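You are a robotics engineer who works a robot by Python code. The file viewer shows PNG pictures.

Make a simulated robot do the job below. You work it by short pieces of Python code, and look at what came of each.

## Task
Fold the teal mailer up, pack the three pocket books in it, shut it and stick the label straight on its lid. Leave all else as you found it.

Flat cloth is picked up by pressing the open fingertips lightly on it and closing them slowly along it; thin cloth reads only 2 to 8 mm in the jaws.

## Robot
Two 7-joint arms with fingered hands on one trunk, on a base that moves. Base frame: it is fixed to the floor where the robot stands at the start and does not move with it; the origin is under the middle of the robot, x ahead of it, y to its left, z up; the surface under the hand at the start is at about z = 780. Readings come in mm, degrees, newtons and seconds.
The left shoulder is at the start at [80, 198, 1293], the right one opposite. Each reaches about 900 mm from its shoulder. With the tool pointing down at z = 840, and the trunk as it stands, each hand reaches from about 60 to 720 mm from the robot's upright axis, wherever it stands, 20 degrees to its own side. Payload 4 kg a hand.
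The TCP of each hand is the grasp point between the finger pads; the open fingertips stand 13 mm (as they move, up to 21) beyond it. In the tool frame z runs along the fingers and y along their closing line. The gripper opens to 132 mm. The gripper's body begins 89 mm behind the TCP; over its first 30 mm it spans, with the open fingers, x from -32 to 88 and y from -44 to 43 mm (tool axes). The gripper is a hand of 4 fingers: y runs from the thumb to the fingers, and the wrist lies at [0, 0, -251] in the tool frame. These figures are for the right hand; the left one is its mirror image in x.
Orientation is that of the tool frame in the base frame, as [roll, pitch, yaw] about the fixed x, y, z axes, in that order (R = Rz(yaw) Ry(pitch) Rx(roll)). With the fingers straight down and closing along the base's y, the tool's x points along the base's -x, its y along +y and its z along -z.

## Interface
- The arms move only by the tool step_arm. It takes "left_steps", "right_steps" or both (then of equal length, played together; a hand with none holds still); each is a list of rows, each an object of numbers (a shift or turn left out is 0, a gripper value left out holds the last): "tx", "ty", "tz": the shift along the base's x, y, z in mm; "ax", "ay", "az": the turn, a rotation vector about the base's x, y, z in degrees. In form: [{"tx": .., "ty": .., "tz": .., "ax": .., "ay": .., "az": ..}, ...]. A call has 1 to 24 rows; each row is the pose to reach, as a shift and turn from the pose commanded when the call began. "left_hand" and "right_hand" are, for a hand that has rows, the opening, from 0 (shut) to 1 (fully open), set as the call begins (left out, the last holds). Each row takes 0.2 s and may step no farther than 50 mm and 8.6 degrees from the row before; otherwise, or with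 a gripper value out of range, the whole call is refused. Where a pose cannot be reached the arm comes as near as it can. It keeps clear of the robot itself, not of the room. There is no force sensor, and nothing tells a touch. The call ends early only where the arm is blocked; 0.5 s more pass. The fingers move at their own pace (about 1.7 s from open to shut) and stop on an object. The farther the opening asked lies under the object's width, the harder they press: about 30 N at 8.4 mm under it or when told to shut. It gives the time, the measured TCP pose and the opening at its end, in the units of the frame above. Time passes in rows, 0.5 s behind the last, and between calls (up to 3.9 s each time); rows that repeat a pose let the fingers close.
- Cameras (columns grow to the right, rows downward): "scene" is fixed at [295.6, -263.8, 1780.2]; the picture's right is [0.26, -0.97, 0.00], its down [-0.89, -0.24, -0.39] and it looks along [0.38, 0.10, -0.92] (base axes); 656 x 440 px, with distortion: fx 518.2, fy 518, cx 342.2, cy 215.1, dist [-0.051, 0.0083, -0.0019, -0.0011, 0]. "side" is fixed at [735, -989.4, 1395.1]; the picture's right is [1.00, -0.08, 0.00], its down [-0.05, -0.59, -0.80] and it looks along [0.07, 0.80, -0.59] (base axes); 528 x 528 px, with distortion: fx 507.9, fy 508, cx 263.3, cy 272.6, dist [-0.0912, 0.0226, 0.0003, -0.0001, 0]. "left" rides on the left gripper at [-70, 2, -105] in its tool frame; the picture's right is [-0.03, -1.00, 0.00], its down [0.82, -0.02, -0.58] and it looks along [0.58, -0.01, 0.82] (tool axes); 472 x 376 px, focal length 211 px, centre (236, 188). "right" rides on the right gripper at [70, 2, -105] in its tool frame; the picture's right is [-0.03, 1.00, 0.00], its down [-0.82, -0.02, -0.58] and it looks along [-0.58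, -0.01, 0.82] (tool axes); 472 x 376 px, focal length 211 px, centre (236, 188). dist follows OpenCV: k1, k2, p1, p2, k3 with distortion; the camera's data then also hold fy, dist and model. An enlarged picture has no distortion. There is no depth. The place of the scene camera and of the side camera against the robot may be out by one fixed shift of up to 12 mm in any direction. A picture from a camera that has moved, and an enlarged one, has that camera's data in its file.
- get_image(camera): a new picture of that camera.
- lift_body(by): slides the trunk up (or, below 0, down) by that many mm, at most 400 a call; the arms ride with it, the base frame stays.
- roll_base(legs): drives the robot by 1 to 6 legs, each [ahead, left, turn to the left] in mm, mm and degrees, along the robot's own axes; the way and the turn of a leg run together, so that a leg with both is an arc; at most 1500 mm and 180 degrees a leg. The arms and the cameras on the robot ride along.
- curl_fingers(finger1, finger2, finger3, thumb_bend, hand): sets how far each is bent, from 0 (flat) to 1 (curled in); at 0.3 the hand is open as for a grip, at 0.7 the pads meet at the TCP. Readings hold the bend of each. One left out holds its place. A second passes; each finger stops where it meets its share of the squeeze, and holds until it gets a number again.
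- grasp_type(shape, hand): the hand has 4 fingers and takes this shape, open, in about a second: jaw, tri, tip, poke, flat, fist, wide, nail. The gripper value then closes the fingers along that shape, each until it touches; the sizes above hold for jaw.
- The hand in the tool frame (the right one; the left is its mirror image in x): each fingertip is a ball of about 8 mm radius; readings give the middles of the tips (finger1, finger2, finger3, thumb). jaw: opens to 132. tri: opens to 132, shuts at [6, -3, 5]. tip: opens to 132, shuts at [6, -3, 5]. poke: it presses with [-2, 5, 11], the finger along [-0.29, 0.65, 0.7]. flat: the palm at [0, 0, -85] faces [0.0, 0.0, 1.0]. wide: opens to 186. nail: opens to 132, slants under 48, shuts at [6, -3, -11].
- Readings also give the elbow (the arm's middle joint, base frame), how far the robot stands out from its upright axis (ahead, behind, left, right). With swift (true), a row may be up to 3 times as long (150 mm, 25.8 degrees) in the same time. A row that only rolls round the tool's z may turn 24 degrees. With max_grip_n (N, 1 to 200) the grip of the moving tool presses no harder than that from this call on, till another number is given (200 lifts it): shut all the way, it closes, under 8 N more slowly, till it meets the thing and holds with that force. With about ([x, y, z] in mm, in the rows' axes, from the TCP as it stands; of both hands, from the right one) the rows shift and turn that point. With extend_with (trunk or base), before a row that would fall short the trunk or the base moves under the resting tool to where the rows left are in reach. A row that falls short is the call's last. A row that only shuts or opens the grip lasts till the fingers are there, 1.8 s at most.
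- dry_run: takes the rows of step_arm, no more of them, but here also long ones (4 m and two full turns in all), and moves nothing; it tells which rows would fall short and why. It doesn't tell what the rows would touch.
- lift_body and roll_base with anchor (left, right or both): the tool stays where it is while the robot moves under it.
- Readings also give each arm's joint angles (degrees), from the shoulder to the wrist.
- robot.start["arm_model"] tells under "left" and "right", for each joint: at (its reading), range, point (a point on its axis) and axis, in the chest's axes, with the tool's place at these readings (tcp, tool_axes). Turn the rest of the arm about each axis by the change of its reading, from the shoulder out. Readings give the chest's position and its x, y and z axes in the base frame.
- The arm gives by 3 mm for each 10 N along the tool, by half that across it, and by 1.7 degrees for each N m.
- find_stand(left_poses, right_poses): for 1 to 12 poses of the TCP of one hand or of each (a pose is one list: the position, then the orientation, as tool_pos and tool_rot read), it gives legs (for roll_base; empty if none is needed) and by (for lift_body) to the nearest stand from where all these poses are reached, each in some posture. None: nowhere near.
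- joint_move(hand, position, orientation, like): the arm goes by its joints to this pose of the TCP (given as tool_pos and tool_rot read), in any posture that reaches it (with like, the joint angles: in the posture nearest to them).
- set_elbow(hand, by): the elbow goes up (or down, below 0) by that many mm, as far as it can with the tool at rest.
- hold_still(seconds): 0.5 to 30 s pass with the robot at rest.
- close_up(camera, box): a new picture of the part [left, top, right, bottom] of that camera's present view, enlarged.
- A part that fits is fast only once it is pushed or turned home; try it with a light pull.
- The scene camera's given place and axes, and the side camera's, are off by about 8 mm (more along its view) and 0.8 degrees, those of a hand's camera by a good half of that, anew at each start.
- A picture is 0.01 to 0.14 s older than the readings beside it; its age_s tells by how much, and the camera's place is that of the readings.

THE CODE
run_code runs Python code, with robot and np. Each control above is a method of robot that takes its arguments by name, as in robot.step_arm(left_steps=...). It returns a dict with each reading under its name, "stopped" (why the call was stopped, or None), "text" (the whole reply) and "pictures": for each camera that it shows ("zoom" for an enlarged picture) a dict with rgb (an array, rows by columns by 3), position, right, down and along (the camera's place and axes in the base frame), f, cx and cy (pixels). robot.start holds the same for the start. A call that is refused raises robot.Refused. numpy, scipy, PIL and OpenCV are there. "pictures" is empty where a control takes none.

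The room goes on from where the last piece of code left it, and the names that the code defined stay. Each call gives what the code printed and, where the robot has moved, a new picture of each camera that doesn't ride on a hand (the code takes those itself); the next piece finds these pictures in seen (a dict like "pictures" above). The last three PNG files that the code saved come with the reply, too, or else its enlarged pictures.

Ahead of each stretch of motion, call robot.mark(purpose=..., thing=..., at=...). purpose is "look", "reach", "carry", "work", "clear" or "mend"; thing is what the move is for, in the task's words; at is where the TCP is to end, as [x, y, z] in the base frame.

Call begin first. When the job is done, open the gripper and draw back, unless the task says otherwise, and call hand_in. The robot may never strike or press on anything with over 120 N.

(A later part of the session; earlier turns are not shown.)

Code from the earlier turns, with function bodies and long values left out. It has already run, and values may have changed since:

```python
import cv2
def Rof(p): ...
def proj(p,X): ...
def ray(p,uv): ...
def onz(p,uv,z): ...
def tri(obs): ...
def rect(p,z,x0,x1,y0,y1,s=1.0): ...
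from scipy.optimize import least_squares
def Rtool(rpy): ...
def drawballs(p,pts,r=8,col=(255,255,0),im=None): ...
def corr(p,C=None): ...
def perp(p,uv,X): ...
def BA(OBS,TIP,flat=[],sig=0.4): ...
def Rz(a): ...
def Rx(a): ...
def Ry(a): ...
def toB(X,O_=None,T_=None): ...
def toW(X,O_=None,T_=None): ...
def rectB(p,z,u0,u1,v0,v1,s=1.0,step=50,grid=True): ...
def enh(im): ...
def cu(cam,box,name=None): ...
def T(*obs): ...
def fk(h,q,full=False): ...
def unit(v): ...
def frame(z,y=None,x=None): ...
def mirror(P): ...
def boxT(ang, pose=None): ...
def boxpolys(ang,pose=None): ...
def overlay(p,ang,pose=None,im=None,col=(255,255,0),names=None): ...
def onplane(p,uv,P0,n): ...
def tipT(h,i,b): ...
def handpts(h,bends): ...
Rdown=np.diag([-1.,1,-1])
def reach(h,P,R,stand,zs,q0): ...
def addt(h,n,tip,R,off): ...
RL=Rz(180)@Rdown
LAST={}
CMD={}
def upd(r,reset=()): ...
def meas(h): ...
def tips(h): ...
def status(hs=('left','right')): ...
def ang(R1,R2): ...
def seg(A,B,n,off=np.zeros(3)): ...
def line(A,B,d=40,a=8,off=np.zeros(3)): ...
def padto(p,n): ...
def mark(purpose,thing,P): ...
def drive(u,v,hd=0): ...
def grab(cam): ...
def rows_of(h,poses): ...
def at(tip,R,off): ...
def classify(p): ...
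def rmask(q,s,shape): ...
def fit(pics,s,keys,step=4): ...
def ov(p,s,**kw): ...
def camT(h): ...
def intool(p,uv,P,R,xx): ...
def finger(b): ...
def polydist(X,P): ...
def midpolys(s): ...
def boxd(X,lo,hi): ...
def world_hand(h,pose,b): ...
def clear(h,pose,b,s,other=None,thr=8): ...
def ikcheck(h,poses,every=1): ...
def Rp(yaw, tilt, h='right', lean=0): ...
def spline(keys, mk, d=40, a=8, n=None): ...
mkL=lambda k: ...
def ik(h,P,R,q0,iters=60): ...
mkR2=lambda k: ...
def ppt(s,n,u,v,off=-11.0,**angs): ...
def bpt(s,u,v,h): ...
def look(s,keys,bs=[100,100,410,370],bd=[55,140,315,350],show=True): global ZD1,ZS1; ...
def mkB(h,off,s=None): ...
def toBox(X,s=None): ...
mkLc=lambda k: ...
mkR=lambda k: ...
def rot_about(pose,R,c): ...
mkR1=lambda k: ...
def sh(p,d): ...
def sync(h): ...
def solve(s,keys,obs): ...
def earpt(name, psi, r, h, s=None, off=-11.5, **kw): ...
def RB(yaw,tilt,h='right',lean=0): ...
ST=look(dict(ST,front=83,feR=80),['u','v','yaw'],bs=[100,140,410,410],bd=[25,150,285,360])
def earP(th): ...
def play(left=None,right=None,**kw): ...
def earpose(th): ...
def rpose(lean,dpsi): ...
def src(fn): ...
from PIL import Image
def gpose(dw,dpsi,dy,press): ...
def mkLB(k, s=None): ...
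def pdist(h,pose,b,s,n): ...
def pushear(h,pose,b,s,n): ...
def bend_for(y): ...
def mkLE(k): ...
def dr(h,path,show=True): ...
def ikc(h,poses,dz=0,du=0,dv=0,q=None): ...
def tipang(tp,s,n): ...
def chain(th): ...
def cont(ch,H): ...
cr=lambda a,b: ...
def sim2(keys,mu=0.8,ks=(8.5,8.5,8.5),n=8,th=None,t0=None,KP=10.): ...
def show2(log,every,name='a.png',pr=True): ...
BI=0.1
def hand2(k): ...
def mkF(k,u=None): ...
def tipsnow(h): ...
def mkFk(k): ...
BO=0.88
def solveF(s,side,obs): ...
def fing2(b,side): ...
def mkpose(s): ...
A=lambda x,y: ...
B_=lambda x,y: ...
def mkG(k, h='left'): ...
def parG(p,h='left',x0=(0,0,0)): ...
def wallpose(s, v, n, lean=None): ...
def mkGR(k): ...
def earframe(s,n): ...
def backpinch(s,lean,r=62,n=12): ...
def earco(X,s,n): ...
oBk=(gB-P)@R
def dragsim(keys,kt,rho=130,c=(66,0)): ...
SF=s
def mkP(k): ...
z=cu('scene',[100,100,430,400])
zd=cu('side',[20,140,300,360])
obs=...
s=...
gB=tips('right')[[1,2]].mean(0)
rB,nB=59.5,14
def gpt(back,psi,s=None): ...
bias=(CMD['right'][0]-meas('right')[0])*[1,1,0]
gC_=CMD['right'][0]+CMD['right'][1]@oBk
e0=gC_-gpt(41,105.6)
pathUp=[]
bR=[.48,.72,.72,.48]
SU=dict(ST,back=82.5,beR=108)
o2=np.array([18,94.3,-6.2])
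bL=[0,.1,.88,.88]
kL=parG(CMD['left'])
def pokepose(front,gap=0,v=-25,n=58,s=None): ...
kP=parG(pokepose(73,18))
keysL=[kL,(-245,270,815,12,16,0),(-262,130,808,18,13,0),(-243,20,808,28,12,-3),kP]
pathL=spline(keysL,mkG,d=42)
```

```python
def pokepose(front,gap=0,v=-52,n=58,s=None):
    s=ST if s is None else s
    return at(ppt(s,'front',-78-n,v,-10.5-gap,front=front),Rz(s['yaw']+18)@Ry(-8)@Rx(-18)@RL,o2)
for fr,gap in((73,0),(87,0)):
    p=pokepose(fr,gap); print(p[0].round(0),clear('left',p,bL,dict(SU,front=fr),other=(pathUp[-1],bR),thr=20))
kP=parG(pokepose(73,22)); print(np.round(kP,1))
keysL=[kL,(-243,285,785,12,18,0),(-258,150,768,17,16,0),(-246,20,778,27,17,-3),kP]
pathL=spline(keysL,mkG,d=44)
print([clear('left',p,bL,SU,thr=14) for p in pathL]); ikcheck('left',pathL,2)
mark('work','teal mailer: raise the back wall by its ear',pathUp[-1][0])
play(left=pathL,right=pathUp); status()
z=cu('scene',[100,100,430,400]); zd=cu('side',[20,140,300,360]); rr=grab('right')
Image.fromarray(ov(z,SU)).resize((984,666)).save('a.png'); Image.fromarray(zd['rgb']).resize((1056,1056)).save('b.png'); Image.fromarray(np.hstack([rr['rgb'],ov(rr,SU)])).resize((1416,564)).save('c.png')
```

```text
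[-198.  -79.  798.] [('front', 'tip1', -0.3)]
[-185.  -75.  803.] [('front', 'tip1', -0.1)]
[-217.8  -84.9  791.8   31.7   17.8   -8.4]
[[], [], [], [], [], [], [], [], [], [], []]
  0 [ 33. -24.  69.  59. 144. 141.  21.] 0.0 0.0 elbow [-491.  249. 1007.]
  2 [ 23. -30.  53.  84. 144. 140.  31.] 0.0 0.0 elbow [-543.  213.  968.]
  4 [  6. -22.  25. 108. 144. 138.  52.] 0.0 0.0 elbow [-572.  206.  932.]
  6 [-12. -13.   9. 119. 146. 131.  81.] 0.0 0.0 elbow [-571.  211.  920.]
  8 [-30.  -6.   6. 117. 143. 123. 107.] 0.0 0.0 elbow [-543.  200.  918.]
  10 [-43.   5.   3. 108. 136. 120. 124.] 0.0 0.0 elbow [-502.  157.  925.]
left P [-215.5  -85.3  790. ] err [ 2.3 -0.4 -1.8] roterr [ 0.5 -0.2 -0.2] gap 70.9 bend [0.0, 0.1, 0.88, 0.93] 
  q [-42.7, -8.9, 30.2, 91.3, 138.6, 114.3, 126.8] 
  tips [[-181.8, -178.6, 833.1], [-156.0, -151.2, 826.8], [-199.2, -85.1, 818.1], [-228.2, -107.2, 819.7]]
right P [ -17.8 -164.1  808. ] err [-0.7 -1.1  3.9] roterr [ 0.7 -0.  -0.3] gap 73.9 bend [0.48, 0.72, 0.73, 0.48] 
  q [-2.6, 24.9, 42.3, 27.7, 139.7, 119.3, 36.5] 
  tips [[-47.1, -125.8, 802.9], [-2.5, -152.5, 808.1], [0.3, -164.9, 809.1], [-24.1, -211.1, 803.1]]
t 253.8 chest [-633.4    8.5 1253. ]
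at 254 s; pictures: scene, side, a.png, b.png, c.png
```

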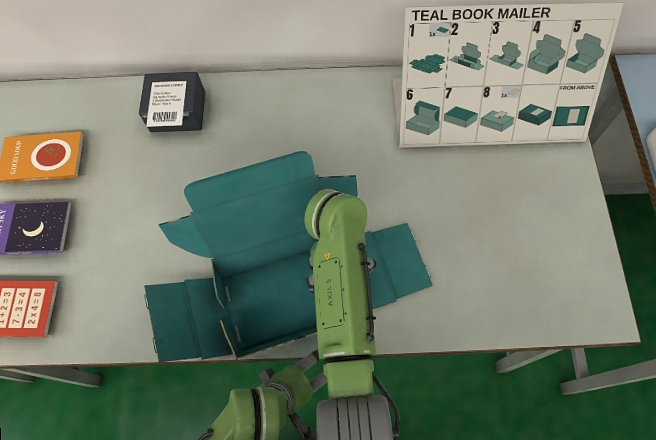

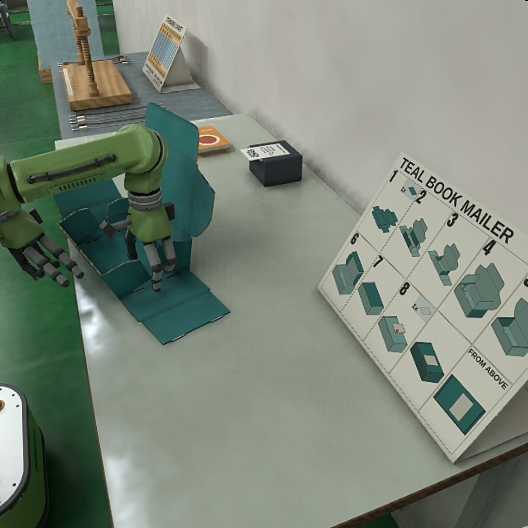

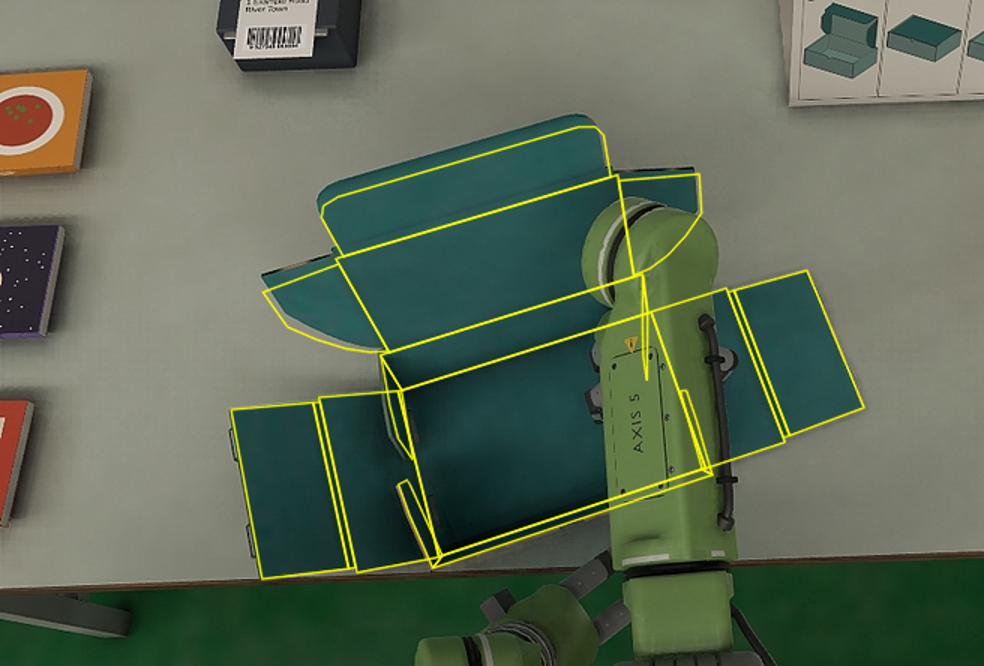

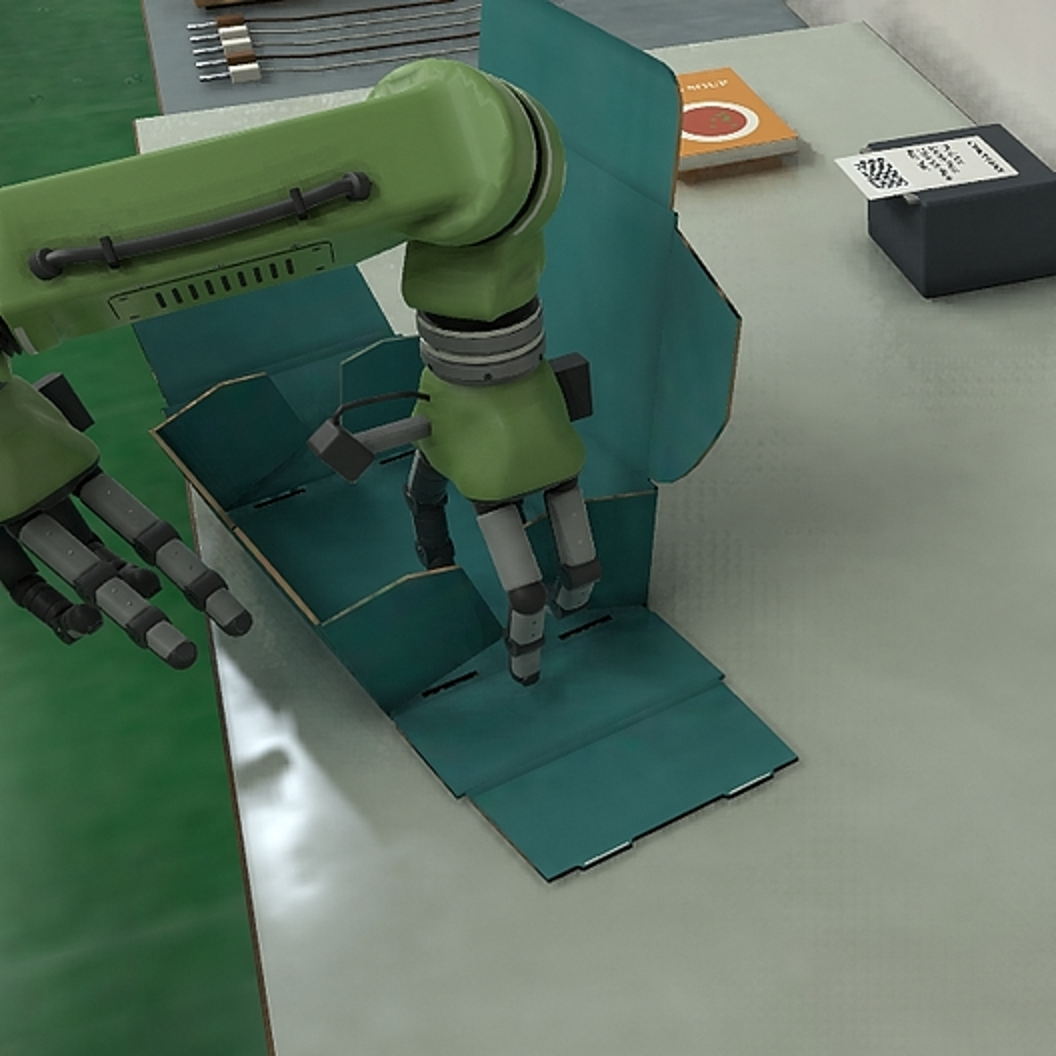

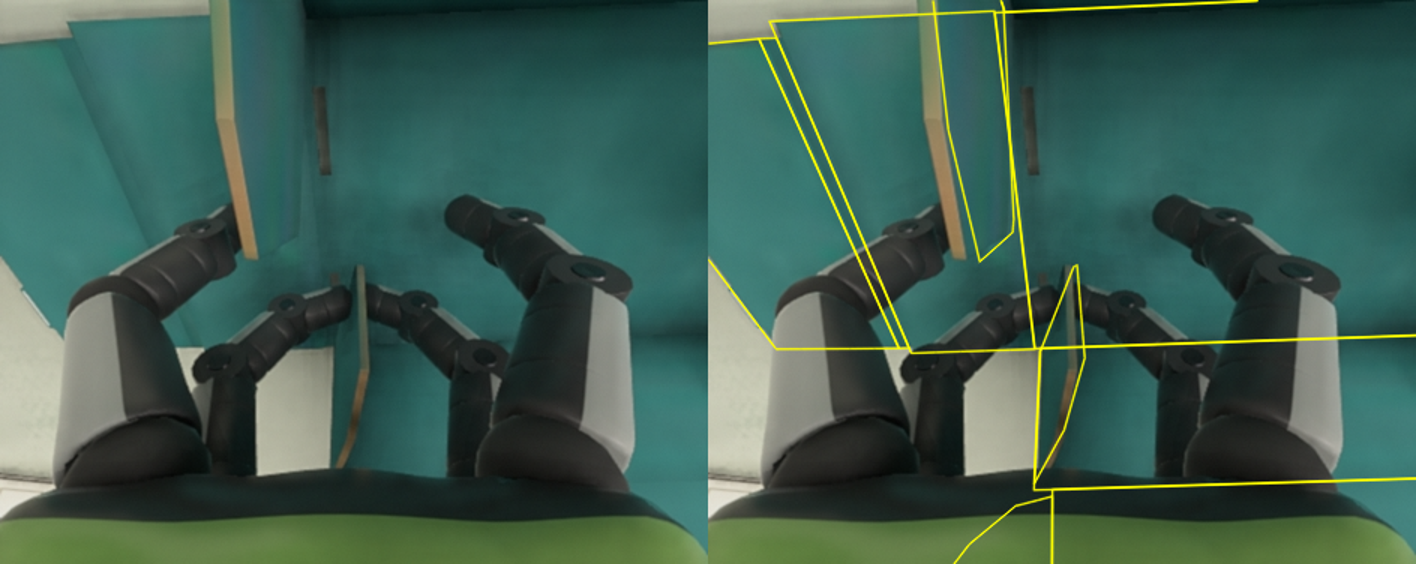

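```python
obs=[(zd,B_(797,759),'inR',71.2,-276.7,0),(zd,B_(549,879),'inR',-71.2,-276.7,0),(zd,B_(724,677),'outR',78.4,-197.4,0),(zd,B_(457,796),'outR',-78.4,-197.4,0),(zd,B_(392,717),'base',-78,-120,0),(zd,B_(322,624),'front',-152,-118.6,-1.5),(zd,B_(456,568),'feR',-134.3,-190.5,-1.5),(zd,B_(648,606),'base',78,-120,0),(zd,B_(678,214),'lid',303.5,-110.7,-3),(zd,B_(153,433),'front',-152,118.6,-1.5),(zd,B_(266,374),'feL',-134.3,190.5,-1.5),(zd,B_(657,487),'back',152.5,-118.6,-3),(zd,B_(342,362),'beL',134.3,190.5,0),
(rr,A(251,259),'feR',-134.3,-190.5,-1.5),(rr,A(224,120),'feR',-147,-165.3,-1.5),(rr,A(364,372),'beR',134.3,-190.5,-1.5),(rr,A(326,175),'base',-25,-115.2,0),(rr,A(320,87),'base',-57,-115.2,0),(rr,A(67,21),'outR',-78.4,-197.4,0),(rr,A(333,348),'base',78,-122,0),(z,A(331,254),'lid',303.5,110.7,0)]
s=solve(SU,['u','v','yaw','back','lid','front','beR','feR','feL','beL'],obs); ST.update(s)
P,R=meas('right'); gF=P+R@np.array([18,0,-1.]); gB=tips('right')[[1,2]].mean(0); print('back',earco(gB,ST,'beR'),toBox(gB),'front pt',toBox(gF))
for fr in(73,80,83,86,89):
    r_=least_squares(lambda x:earco(gF,dict(ST,front=fr,feR=x[0]),'feR')[2]+0*x[0],[105.],diff_step=0.02); print(fr,r_.x.round(0),earco(gF,dict(ST,front=fr,feR=r_.x[0]),'feR'))
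```

```text
{'u': -51.5, 'v': -62.8, 'yaw': 16.3, 'back': 79.4, 'lid': 0.2, 'front': 71.8, 'beR': 104.2, 'feR': 84.7, 'feL': 84.1, 'beL': 83.6} res [ 0.8 -1.7 -0.2 -0.5  0.3 -1.8  0.1 -0.8 -1.  -0.9 -1.9 -0.3  3.3 -0.4  0.3  0.1 -1.3 -0.8 -2.1 -2.4  0.1 -0.2  2.5 -0.7  0.  -0.   0.9 -0.9 -0.6 -0.1  0.1
 -0.8  0.  -0.3 -0.8 -0.6  0.1  0.2 -2.5  0.1  0.1 -1.5]
back [61.5 14.8 -1.3] [  21.46 -106.22   25.61] front pt [ -14.04 -106.48   26.56]
73 [101.] [70.   6.7 -0. ]
80 [101.] [68.7 15.1  0. ]
83 [102.] [67.8 18.6 -0. ]
86 [102.] [66.8 22.  -0. ]
89 [102.] [65.5 25.4  0. ]
at 254 s; pictures: none, as the robot has not moved
```

```python
tp=tips('left')[1]; print(toBox(tp))
tgt=[ppt(ST,'front',-78-57,toBox(tp)[1],-10.3,front=f_) for f_ in(72,79,86.5)]
path=[sh(CMD['left'],t_-tp) for t_ in tgt]; path=seg(CMD['left'],path[0],2)+path[1:]
mark('work','teal mailer: push the front wall upright',path[-1][0])
play(left=path); status()
zd=cu('side',[60,190,200,340]); rr=grab('right'); t=dict(ST,front=86)
Image.fromarray(np.hstack([zd['rgb'],ov(zd,t)])).save('b.png'); Image.fromarray(np.hstack([rr['rgb'],ov(rr,t)])).resize((1416,564)).save('c.png')
```

```text
[-125.13  -55.52   43.78]
left P [-186.6  -76.4  804.6] err [-0.8 -0.8  0.3] roterr [ 0.5 -0.2 -0.2] gap 70.9 bend [0.0, 0.07, 0.88, 0.93] 
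  q [-38.6, -5.6, 31.2, 88.5, 138.9, 116.2, 121.9] 
  tips [[-152.9, -169.7, 847.7], [-127.3, -143.2, 841.3], [-170.3, -76.1, 832.7], [-199.3, -98.3, 834.3]]
right P [ -17.8 -164.   808. ] err [-0.6 -1.   3.9] roterr [ 0.7 -0.  -0.3] gap 73.9 bend [0.48, 0.72, 0.73, 0.48] 
  q [-2.6, 24.9, 42.4, 27.7, 139.7, 119.3, 36.5] 
  tips [[-47.1, -125.7, 802.9], [-2.5, -152.4, 808.1], [0.4, -164.8, 809.1], [-24.1, -211.0, 803.1]]
t 255.8 chest [-633.4    8.7 1253. ]
at 256 s; pictures: scene, side, b.png, c.png
```

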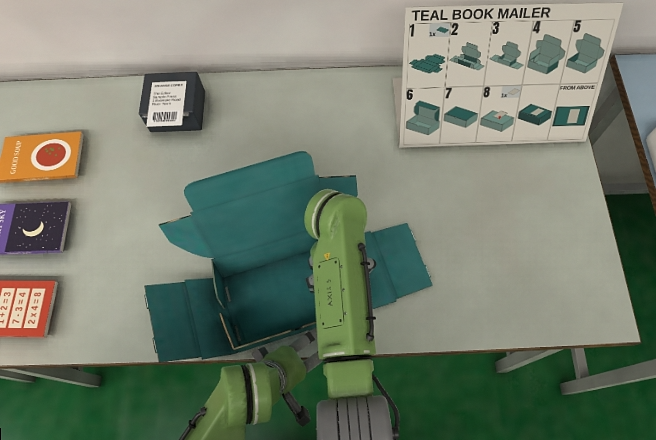

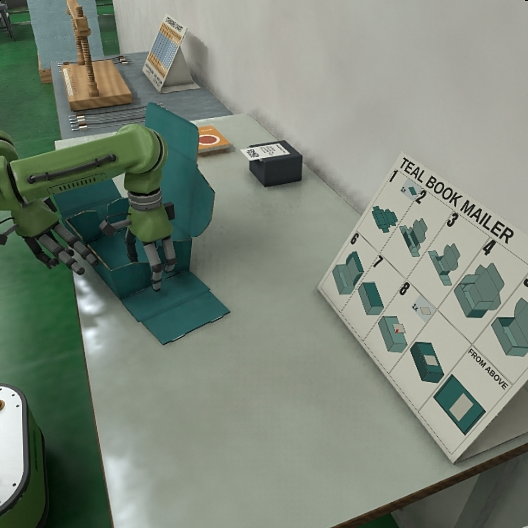

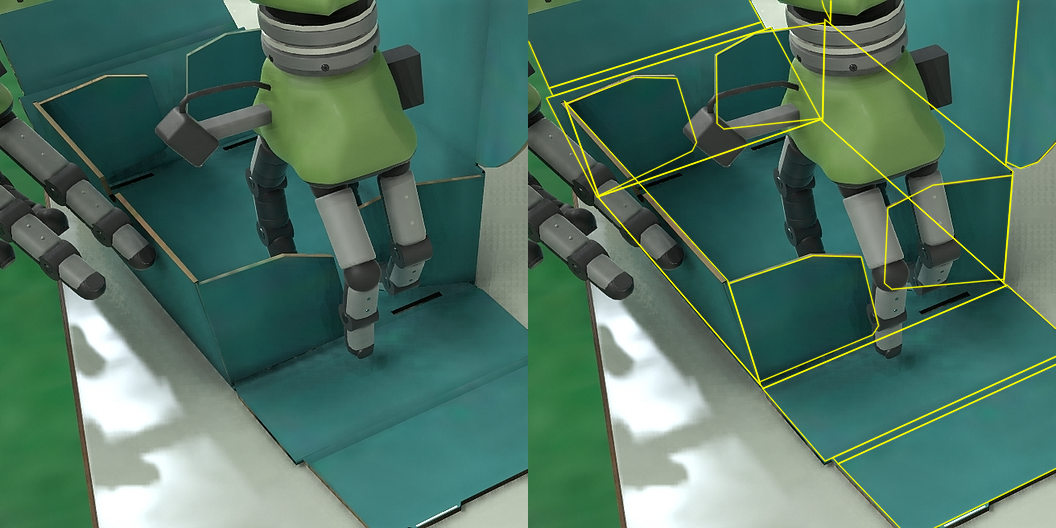

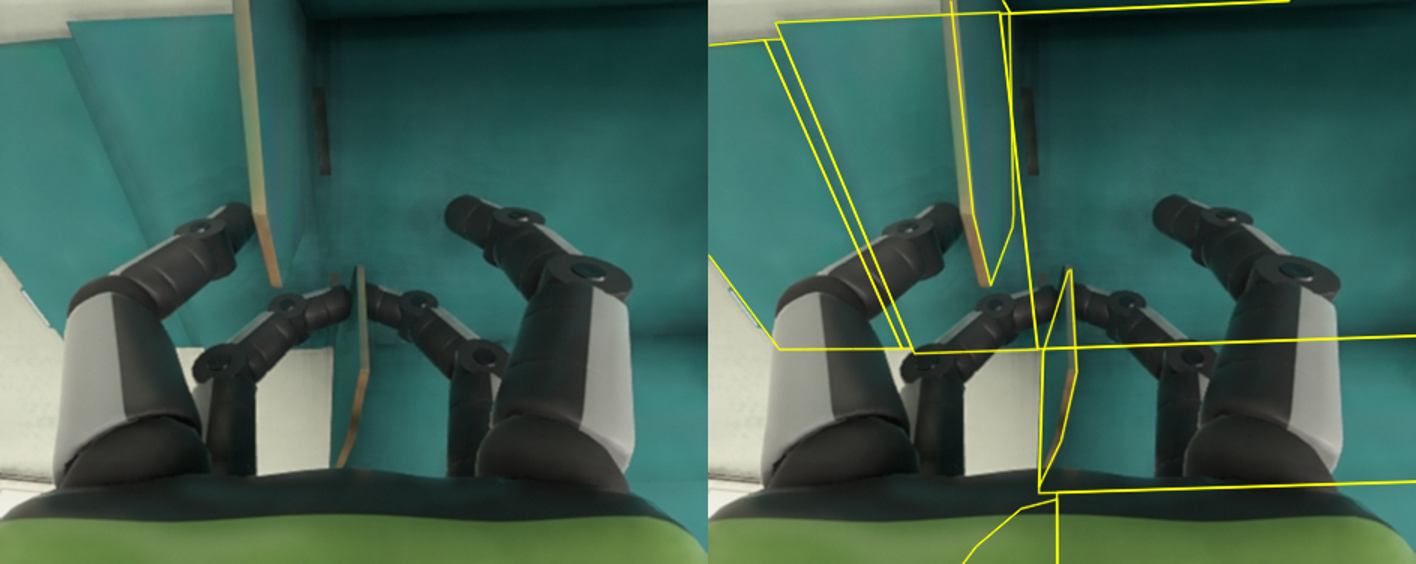

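```python
mark('work','teal mailer: hold both walls upright by their right ears',CMD['right'][0])
upd(robot.curl_fingers(hand='right',finger1=0.74,thumb_bend=0.85)); status(); print(LAST['right_fingertips'])
```

```text
left P [-186.8  -76.7  804.8] err [-1.  -1.2  0.5] roterr [ 0.5 -0.2 -0.2] gap 70.9 bend [0.0, 0.05, 0.88, 0.93] 
  q [-38.7, -5.6, 31.2, 88.5, 138.9, 116.2, 122.0] 
  tips [[-153.1, -170.0, 847.9], [-125.9, -144.5, 843.9], [-170.5, -76.5, 832.9], [-199.5, -98.6, 834.5]]
right P [ -18.1 -164.3  808.1] err [-1.  -1.3  4. ] roterr [ 1.   0.2 -0.2] gap 2.3 bend [0.6, 0.72, 0.73, 0.79] 
  q [-2.5, 25.0, 42.3, 27.5, 139.8, 119.4, 36.2] 
  tips [[-42.3, -146.6, 801.8], [-2.9, -152.7, 808.2], [0.1, -165.1, 809.1], [-38.2, -159.1, 813.1]]
t 257.1 chest [-633.5    8.4 1253.1]
[[18.2, 23.5, 7.3], [-17.8, 7.0, -0.6], [-17.2, -5.7, -1.7], [18.1, 10.6, -4.2]]
at 257 s; pictures: scene, side
```

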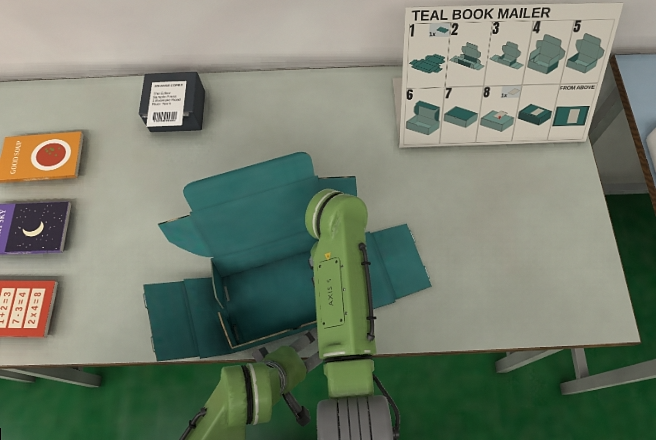

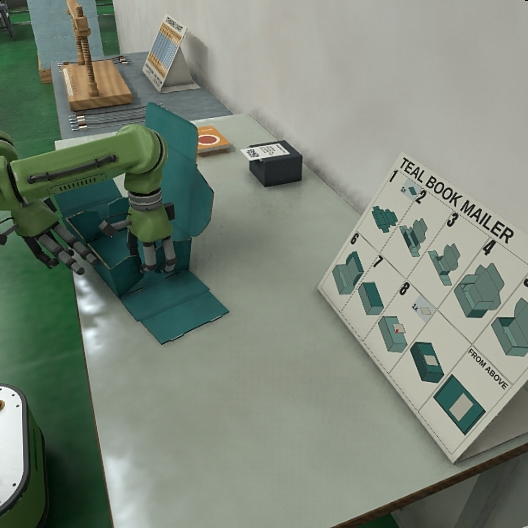

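```python
tn=tipsnow('right'); print(((tn-CMD['right'][0])@CMD['right'][1]).round(0))
z1=cu('right',[160,100,320,280]); z2=cu('side',[125,250,195,320])
Image.fromarray(np.clip(z1['rgb']*1.8,0,255).astype(np.uint8)).resize((944,752)).save('a.png'); Image.fromarray(np.clip(z2['rgb']*1.6,0,255).astype(np.uint8)).save('b.png')
```

```text
[[ 18.  24.   7.]
 [-18.   7.  -0.]
 [-18.  -6.  -1.]
 [ 19.  10.  -6.]]
at 257 s; pictures: scene, side, a.png, b.png
```

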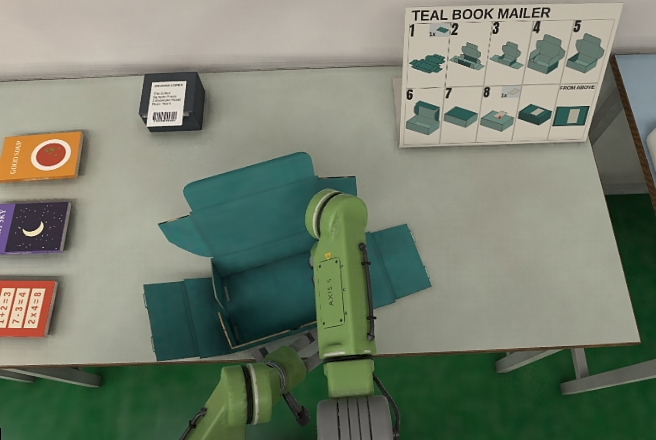

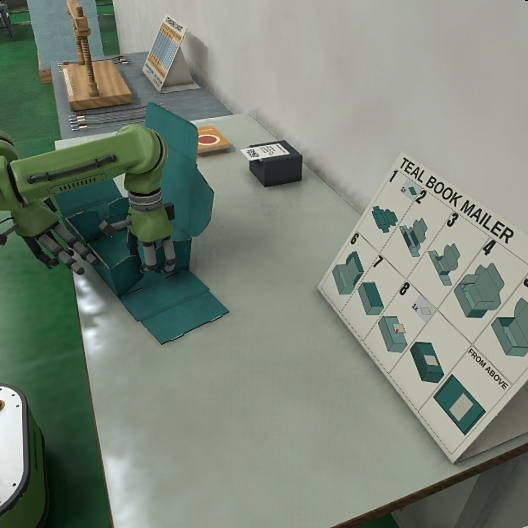

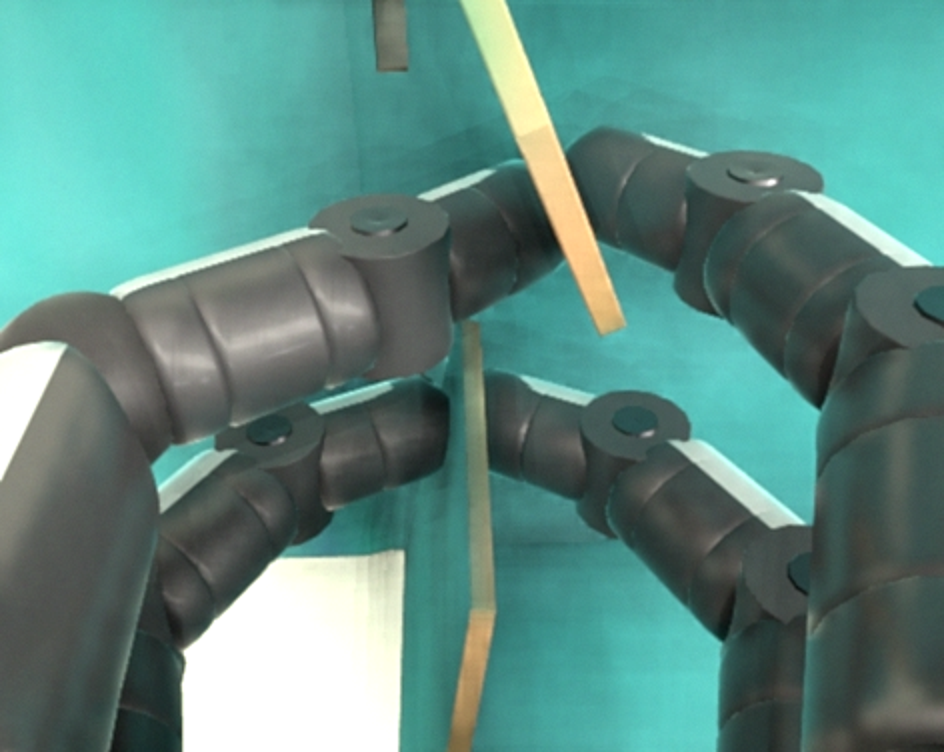

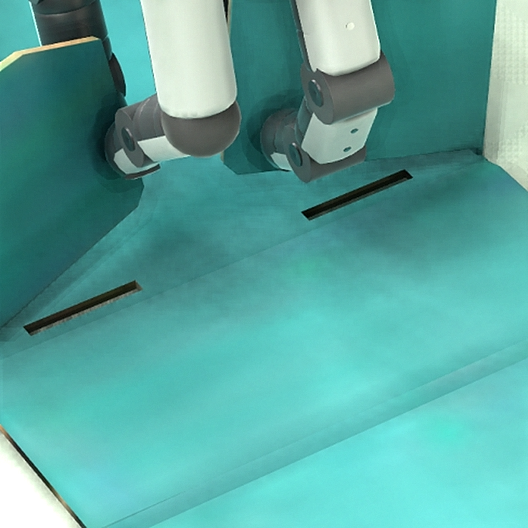

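```python
obs=[(z2,(100,38),'feR',-134.3,-190.5,-1.5),(z2,(137,209),'feR',-80.5,-186,-3),(z2,(138,285),'base',-25,-115.2,0),(z2,(26,329),'base',-57,-115.2,0),(z2,(304,215),'base',25,-115.2,0),(z2,(409,174),'base',57,-115.2,0),(z2,(236,174),'beR',80.5,-186,-3),(z2,(484,157),'base',78,-120,0),
(z1,B_(613,329),'feR',-134.3,-190.5,-1.5),(z1,B_(535,133),'feR',-147,-165.3,-1.5),(z1,B_(392,71),'base',-25,-115.2,0),(z1,B_(483,612),'beR',134.3,-190.5,-1.5),(z1,B_(403,551),'base',78,-120.5,0)]
s=solve(dict(ST,front=86,feR=116),['u','v','yaw','front','feR','back','beR'],obs)
tn=tips('right'); print(earco(tn[[0,3]],s,'feR'),earco(tn[[1,2]],s,'beR')); print(toBox(tn,s).round(1))
im=ov(z2,s)
for X in tn:
    uv=proj(corr(z2),toW(X)); cv2.circle(im,tuple(int(a) for a in uv),4,(255,0,0),1)
Image.fromarray(im).resize((1056,1056)).save('a.png')
```

```text
{'u': -50.5, 'v': -60.0, 'yaw': 15.0, 'front': 85.5, 'feR': 112.8, 'back': 79.7, 'beR': 102.5} res [-4.5  3.1 -4.2  2.3 -2.  -1.4 -2.5 -0.1  1.   0.5  0.1 -0.4  8.6  0.1  0.4 -2.1 -1.9  0.1 -1.7  1.   4.8  1.9  2.2 -0.4 -2.3  1. ]
[[72.5 13.8  6.6]
 [68.8 25.  -6.1]] [[61.8 14.8  4.9]
 [59.6 15.6 -7.6]]
[[ -14.5  -85.8   18.8]
 [  22.  -101.9   25.2]
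 [  21.7 -114.6   26.1]
 [ -13.8  -98.9   30.1]]
at 257 s; pictures: a.png
```

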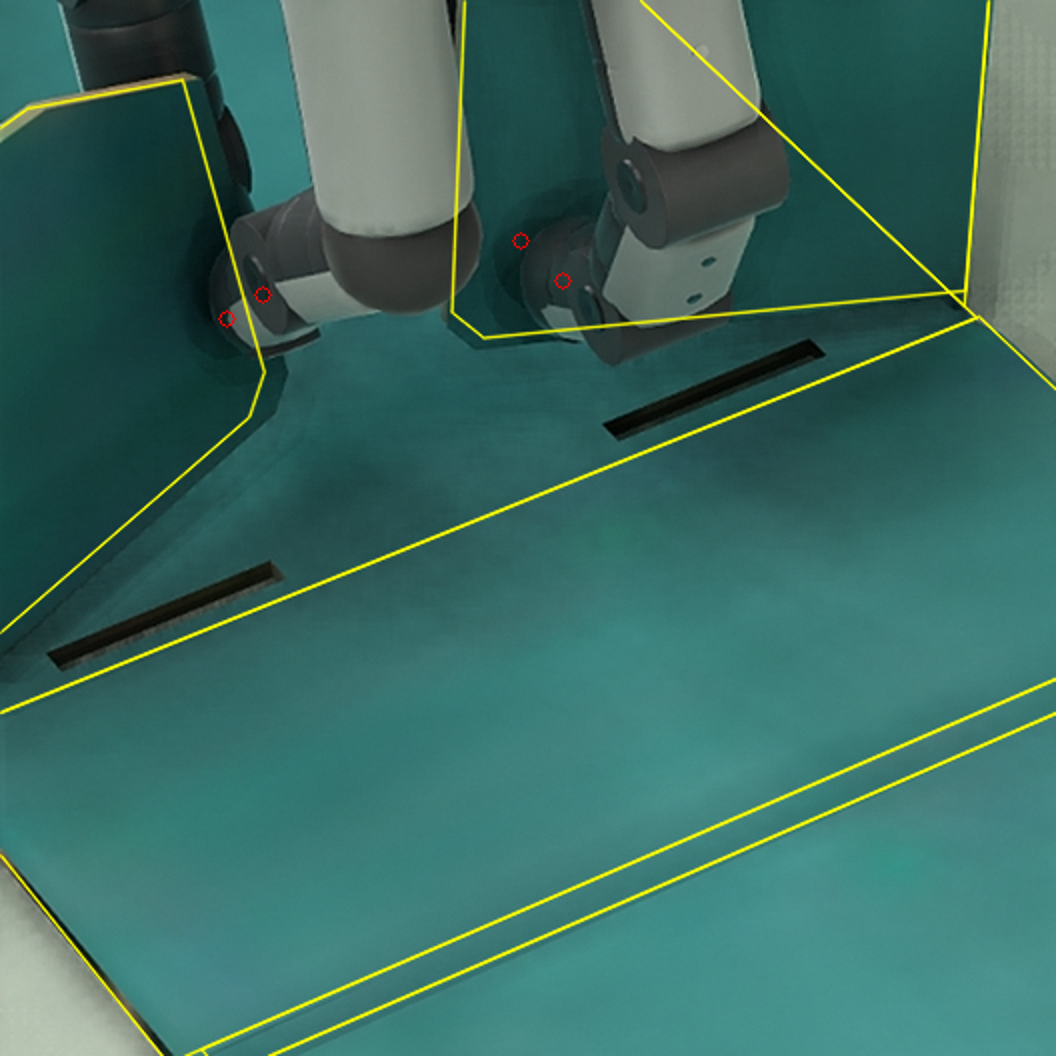

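```python
ST.update(s); Rb=Rz(ST['yaw'])
p0=CMD['right']; path=[sh(p0,Rb@np.array(d)) for d in((-1,0,-4),(-2,0,-8),(-3,0,-12),(-3.5,0,-15.5),(-3.5,0,-18.5))]
play(right=path); status(); print(LAST['right_fingertips'])
z1=cu('right',[160,100,320,280]); z2=cu('side',[125,250,195,320]); z=cu('scene',[100,100,430,400])
Image.fromarray(np.clip(z1['rgb']*1.8,0,255).astype(np.uint8)).resize((944,752)).save('a.png'); Image.fromarray(np.clip(z2['rgb']*1.6,0,255).astype(np.uint8)).resize((1056,1056)).save('b.png')
```

```text
left P [-186.2  -76.2  806.4] err [-0.4 -0.6  2.1] roterr [ 0.3 -0.1 -0.4] gap 70.9 bend [0.0, 0.11, 0.88, 0.93] 
  q [-38.6, -5.4, 31.1, 88.3, 139.0, 116.1, 122.0] 
  tips [[-152.8, -169.5, 849.7], [-126.4, -141.7, 842.4], [-169.9, -75.9, 834.5], [-199.0, -98.0, 836.2]]
right P [ -19.2 -160.5  797.6] err [ 1.3  3.4 12. ] roterr [ 1.4 -0.  -0.5] gap 4.1 bend [0.6, 0.72, 0.73, 0.82] 
  q [-2.4, 25.5, 40.1, 28.0, 141.5, 117.5, 37.4] 
  tips [[-43.6, -141.4, 792.8], [-4.1, -147.9, 797.4], [-1.1, -161.4, 798.7], [-38.5, -154.8, 804.9]]
t 258.7 chest [-637.4    8.9 1253.1]
[[18.2, 24.8, 5.9], [-17.9, 8.1, -0.1], [-17.2, -5.7, -1.7], [17.3, 10.8, -6.6]]
at 259 s; pictures: scene, side, a.png, b.png
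```

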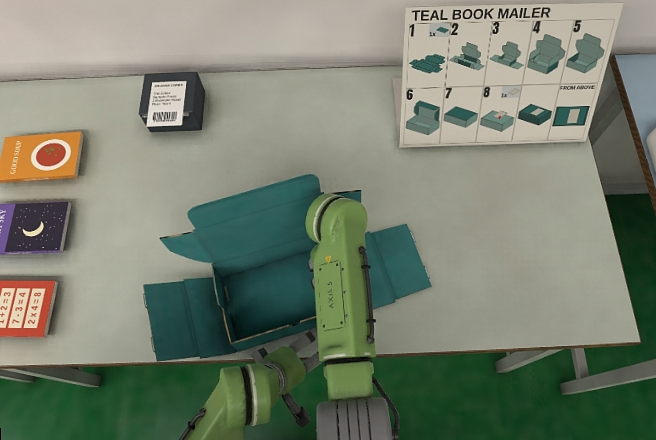

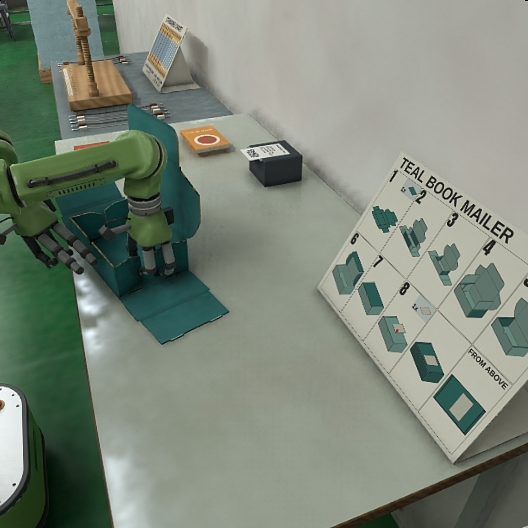

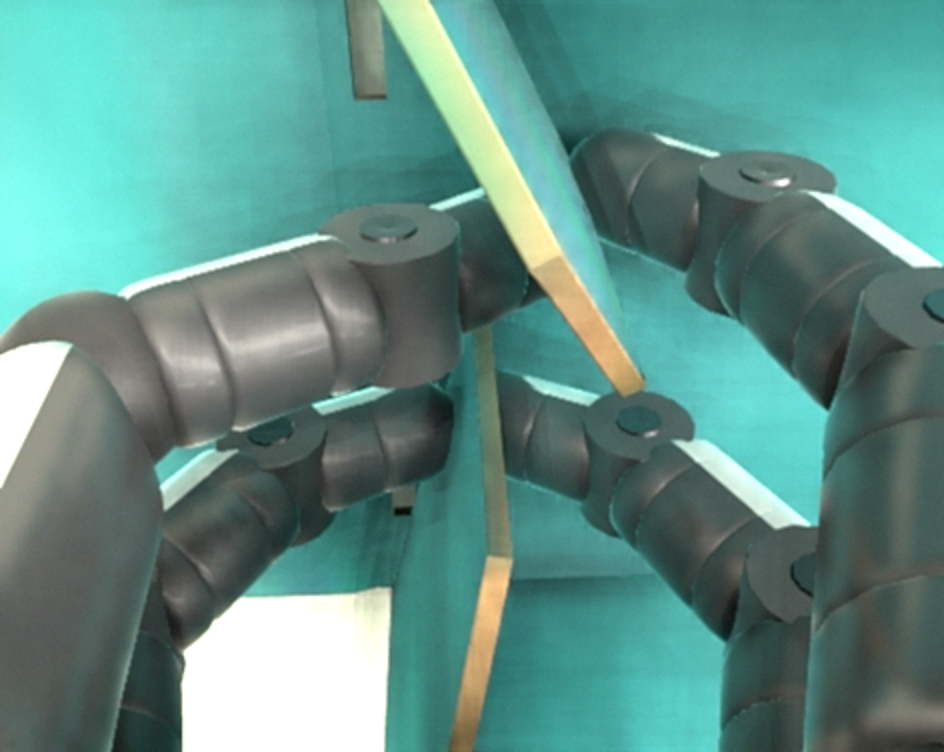

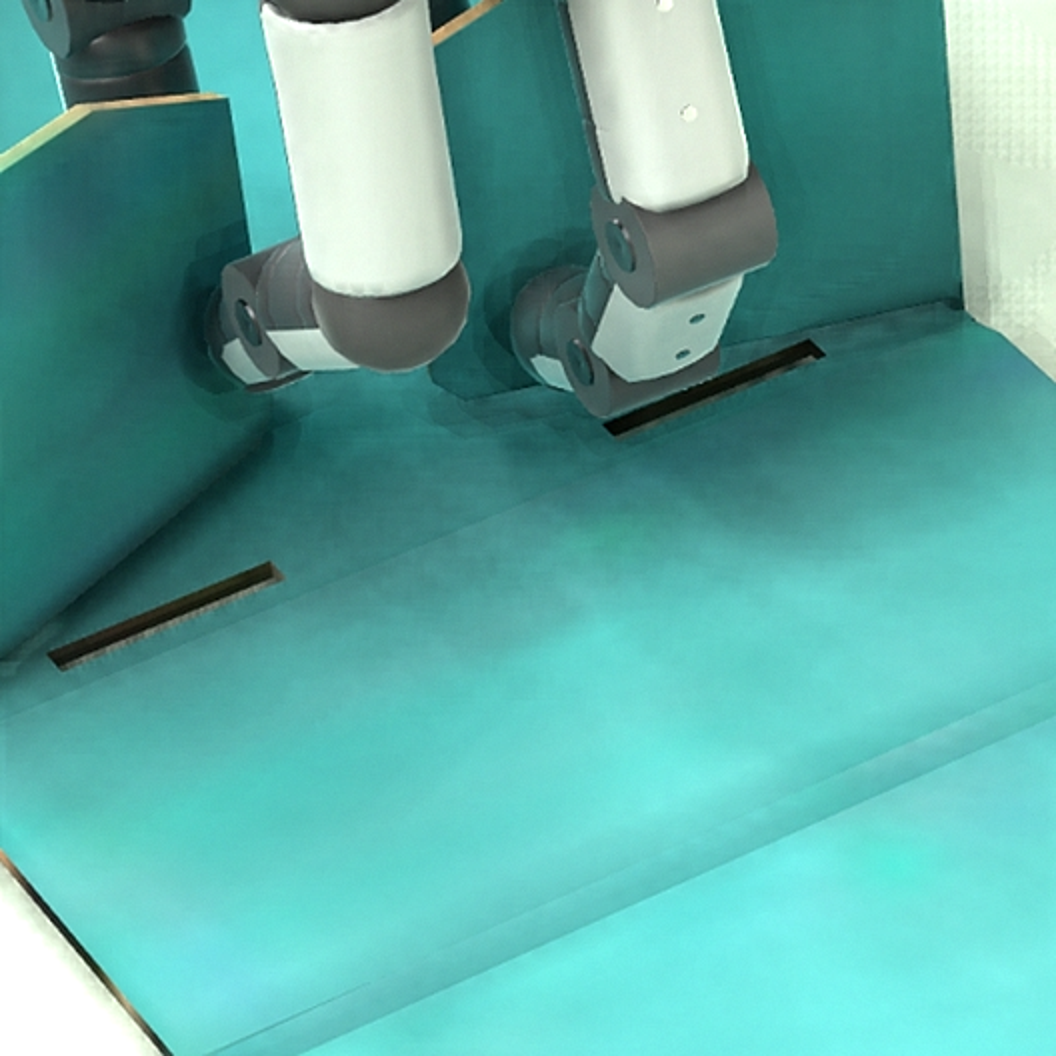

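```python
print(LAST['left_fingertips'])
def summ(log):
    r=np.array([g['roll'] for g in log]); F=np.array([g['F'] for g in log]); i=r.argmax()
    return 'max roll %.2f at %s  lateral %.1f  end %s'%(r[i],log[i]['th'].round(0),-F[:,0].min(),log[-1]['th'].round(0))
K=lambda pts:[(v,h,t_,BI,BO) for v,h,t_ in pts]
old=K([(230,66,20),(211,80,20),(183,102,20),(152,116,20),(122,120,20),(96,111,20),(77,94,20)])
new=K([(243,84,20),(228,94,20),(184,122,20),(140,128,20),(106,121,20),(86,106,20),(72,89,20),(63,72,19),(57,55,16)])
new2=K([(243,84,20),(226,93,20),(182,116,20),(142,120,20),(110,114,20),(90,102,20),(74,87,20),(63,71,19),(57,55,16)])
for name,keys in(('old',old),('new',new),('new2',new2)):
  for mu,ks in((0.4,(8.5,11,11)),(1.0,(8.5,11,11)),(1.0,(12,22,22))):
    log=sim2(keys,mu=mu,ks=ks,n=12,th=(38,1,1),t0=(38,1,1)); print(name,mu,ks,summ(log),[tuple(g['th'].round(0).astype(int).tolist())+(g['cs'][-1][1] if g['cs'] else None,) for g in log[11::12]])
```

```text
[[-17.8, 105.7, -14.8], [18.2, 93.9, -5.3], [17.6, 16.4, -21.9], [-18.2, 20.5, -27.8]]
old 0.4 (8.5, 11, 11) max roll 0.48 at [72. 10.  9.]  lateral 5.4  end [90. 55. 28.] [(45, 3, 3, 37), (60, 7, 6, 36), (74, 11, 9, 37), (86, 14, 12, 38), (90, 28, 24, 36), (90, 55, 28, 41)]
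old 1.0 (8.5, 11, 11) max roll 0.76 at [84. 12. 11.]  lateral 6.8  end [90. 55. 27.] [(45, 3, 3, 37), (60, 7, 6, 36), (74, 10, 9, 37), (87, 13, 11, 37), (90, 28, 24, 36), (90, 55, 27, 41)]
old 1.0 (12, 22, 22) max roll 1.16 at [84.  9.  8.]  lateral 13.3  end [91. 55. 27.] [(46, 3, 2, 37), (61, 5, 5, 36), (76, 8, 7, 37), (89, 10, 9, 37), (91, 28, 23, 36), (91, 55, 27, 41)]
new 0.4 (8.5, 11, 11) max roll 0.39 at [77. 13. 12.]  lateral 4.8  end [88. 63. 58.] [(43, 3, 3, 59), (61, 9, 8, 54), (77, 13, 12, 47), (89, 19, 17, 41), (90, 40, 25, 40), (90, 57, 33, 44), (84, 59, 53, 62), (88, 63, 58, 65)]
new 1.0 (8.5, 11, 11) max roll 0.47 at [61.  8.  7.]  lateral 4.3  end [90. 64. 57.] [(43, 3, 3, 59), (61, 8, 7, 54), (76, 14, 13, 48), (86, 23, 21, 43), (90, 40, 25, 40), (90, 58, 31, 44), (90, 59, 49, 53), (90, 64, 57, 63)]
new 1.0 (12, 22, 22) max roll 0.78 at [90. 18. 15.]  lateral 11.8  end [90. 64. 56.] [(44, 3, 2, 59), (62, 7, 6, 54), (79, 10, 9, 47), (90, 18, 15, 41), (91, 39, 25, 40), (90, 58, 31, 44), (90, 58, 49, 53), (90, 64, 56, 63)]
new2 0.4 (8.5, 11, 11) max roll 0.37 at [61.  8.  7.]  lateral 6.0  end [88. 63. 58.] [(44, 3, 3, 57), (61, 8, 7, 48), (77, 13, 12, 39), (90, 18, 16, 33), (90, 43, 25, 34), (90, 58, 35, 42), (84, 59, 54, 62), (88, 63, 58, 65)]
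new2 1.0 (8.5, 11, 11) max roll 0.51 at [61.  8.  7.]  lateral 5.3  end [90. 64. 57.] [(44, 3, 3, 57), (61, 8, 7, 48), (75, 15, 13, 40), (87, 23, 21, 35), (90, 43, 24, 34), (90, 59, 33, 42), (90, 59, 50, 53), (90, 64, 57, 63)]
new2 1.0 (12, 22, 22) max roll 0.75 at [63.  6.  6.]  lateral 14.5  end [90. 64. 56.] [(44, 3, 2, 57), (63, 6, 6, 48), (78, 10, 9, 39), (90, 18, 15, 33), (91, 42, 24, 34), (91, 59, 32, 42), (90, 59, 50, 53), (90, 64, 56, 63)]
at 259 s; pictures: none, as the robot has not moved
```

```python
s=look(dict(ST,front=92,back=90,outL=37,strL=1,inL=1),['u','v','yaw','back','lid'],bs=[100,130,430,400],bd=[20,140,300,360],show=False)
ST.update(front=92,back=s['back'],lid=s['lid'],outL=37,strL=1,inL=1); UL=0
pS=mkF((252,72,20)); kS=parG(pS); kL=parG(CMD['left']); print(np.round(kS,1))
keysL=[kL,(-222,-70,795,31,18,-7),(-248,20,778,27,17,-3),(-256,150,770,18,17,0),(-222,255,792,15,19,0),kS]
pathL=spline(keysL,mkG,d=44)
print([clear('left',p,[0,.1,.88,.88],ST,thr=12) for p in pathL]); ikcheck('left',pathL,2)
mark('reach','teal mailer: left side flap',pS[0])
play(left=pathL)
upd(robot.curl_fingers(hand='left',finger1=BI,finger2=BI,finger3=0.87,thumb_bend=0.85)); status(); print(LAST['left_fingertips'])
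z=cu('scene',[110,230,310,390]); zd=cu('side',[20,150,300,360]); l=grab('left')
Image.fromarray(np.vstack([z['rgb'],ov(z,ST)])).save('a.png'); Image.fromarray(np.hstack([zd['rgb'],ov(zd,ST)])).save('b.png')
```

```text
{'u': -51.03, 'v': -60.25, 'yaw': 15.65, 'front': 92, 'beR': 102.5, 'feR': 112.8, 'back': 87.71, 'lid': 0.64, 'feL': 84.1, 'beL': 83.6, 'wL': -10, 'outL': 37, 'strL': 1, 'inL': 1, 'pitch': 0, 'roll': 0, 'dz': 0, 'outR': -0.1}
[-137.8  266.   816.4   15.    20.    -0. ]
[[], [], [], [], [], [], [], [], [], [], [('inL', 'tip0', 0.6)]]
  0 [-40.  -4.  16. 104. 139. 120. 121.] 0.0 0.0 elbow [-513.  169.  929.]
  2 [-27.  -8.   6. 118. 144. 124. 104.] 0.0 0.0 elbow [-552.  203.  918.]
  4 [ -8. -13.   9. 119. 147. 132.  76.] 0.0 0.0 elbow [-574.  208.  919.]
  6 [ 10. -22.  28. 106. 145. 139.  50.] 0.0 0.0 elbow [-567.  205.  934.]
  8 [ 22. -25.  54.  79. 146. 140.  35.] 0.0 0.0 elbow [-520.  222.  972.]
  10 [ 20.  -6.  50.  66. 147. 141.  38.] 0.0 0.0 elbow [-443.  247.  989.]
left P [-138.3  265.1  816. ] err [-0.5 -0.9 -0.4] roterr [ 0.2 -0.  -0.4] gap 63.3 bend [0.1, 0.11, 0.87, 0.89] 
  q [19.4, -3.6, 42.5, 71.9, 143.8, 144.4, 35.5] 
  tips [[-134.6, 176.9, 853.4], [-99.0, 185.9, 852.8], [-118.9, 260.6, 842.0], [-154.6, 252.3, 844.3]]
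right P [ -19.1 -160.3  797.2] err [ 1.4  3.6 11.6] roterr [ 1.3  0.5 -0.5] gap 4.0 bend [0.6, 0.72, 0.73, 0.82] 
  q [-2.3, 25.9, 39.8, 27.7, 141.4, 117.7, 37.4] 
  tips [[-43.5, -141.2, 792.6], [-4.1, -147.7, 796.8], [-1.0, -161.2, 798.1], [-38.4, -154.6, 804.7]]
t 263.2 chest [-636.9   11.6 1253.3]
[[-18.5, 93.9, -6.0], [18.2, 93.9, -5.3], [17.7, 17.4, -21.3], [-18.9, 17.4, -23.8]]
at 263 s; pictures: scene, side, a.png, b.png
```

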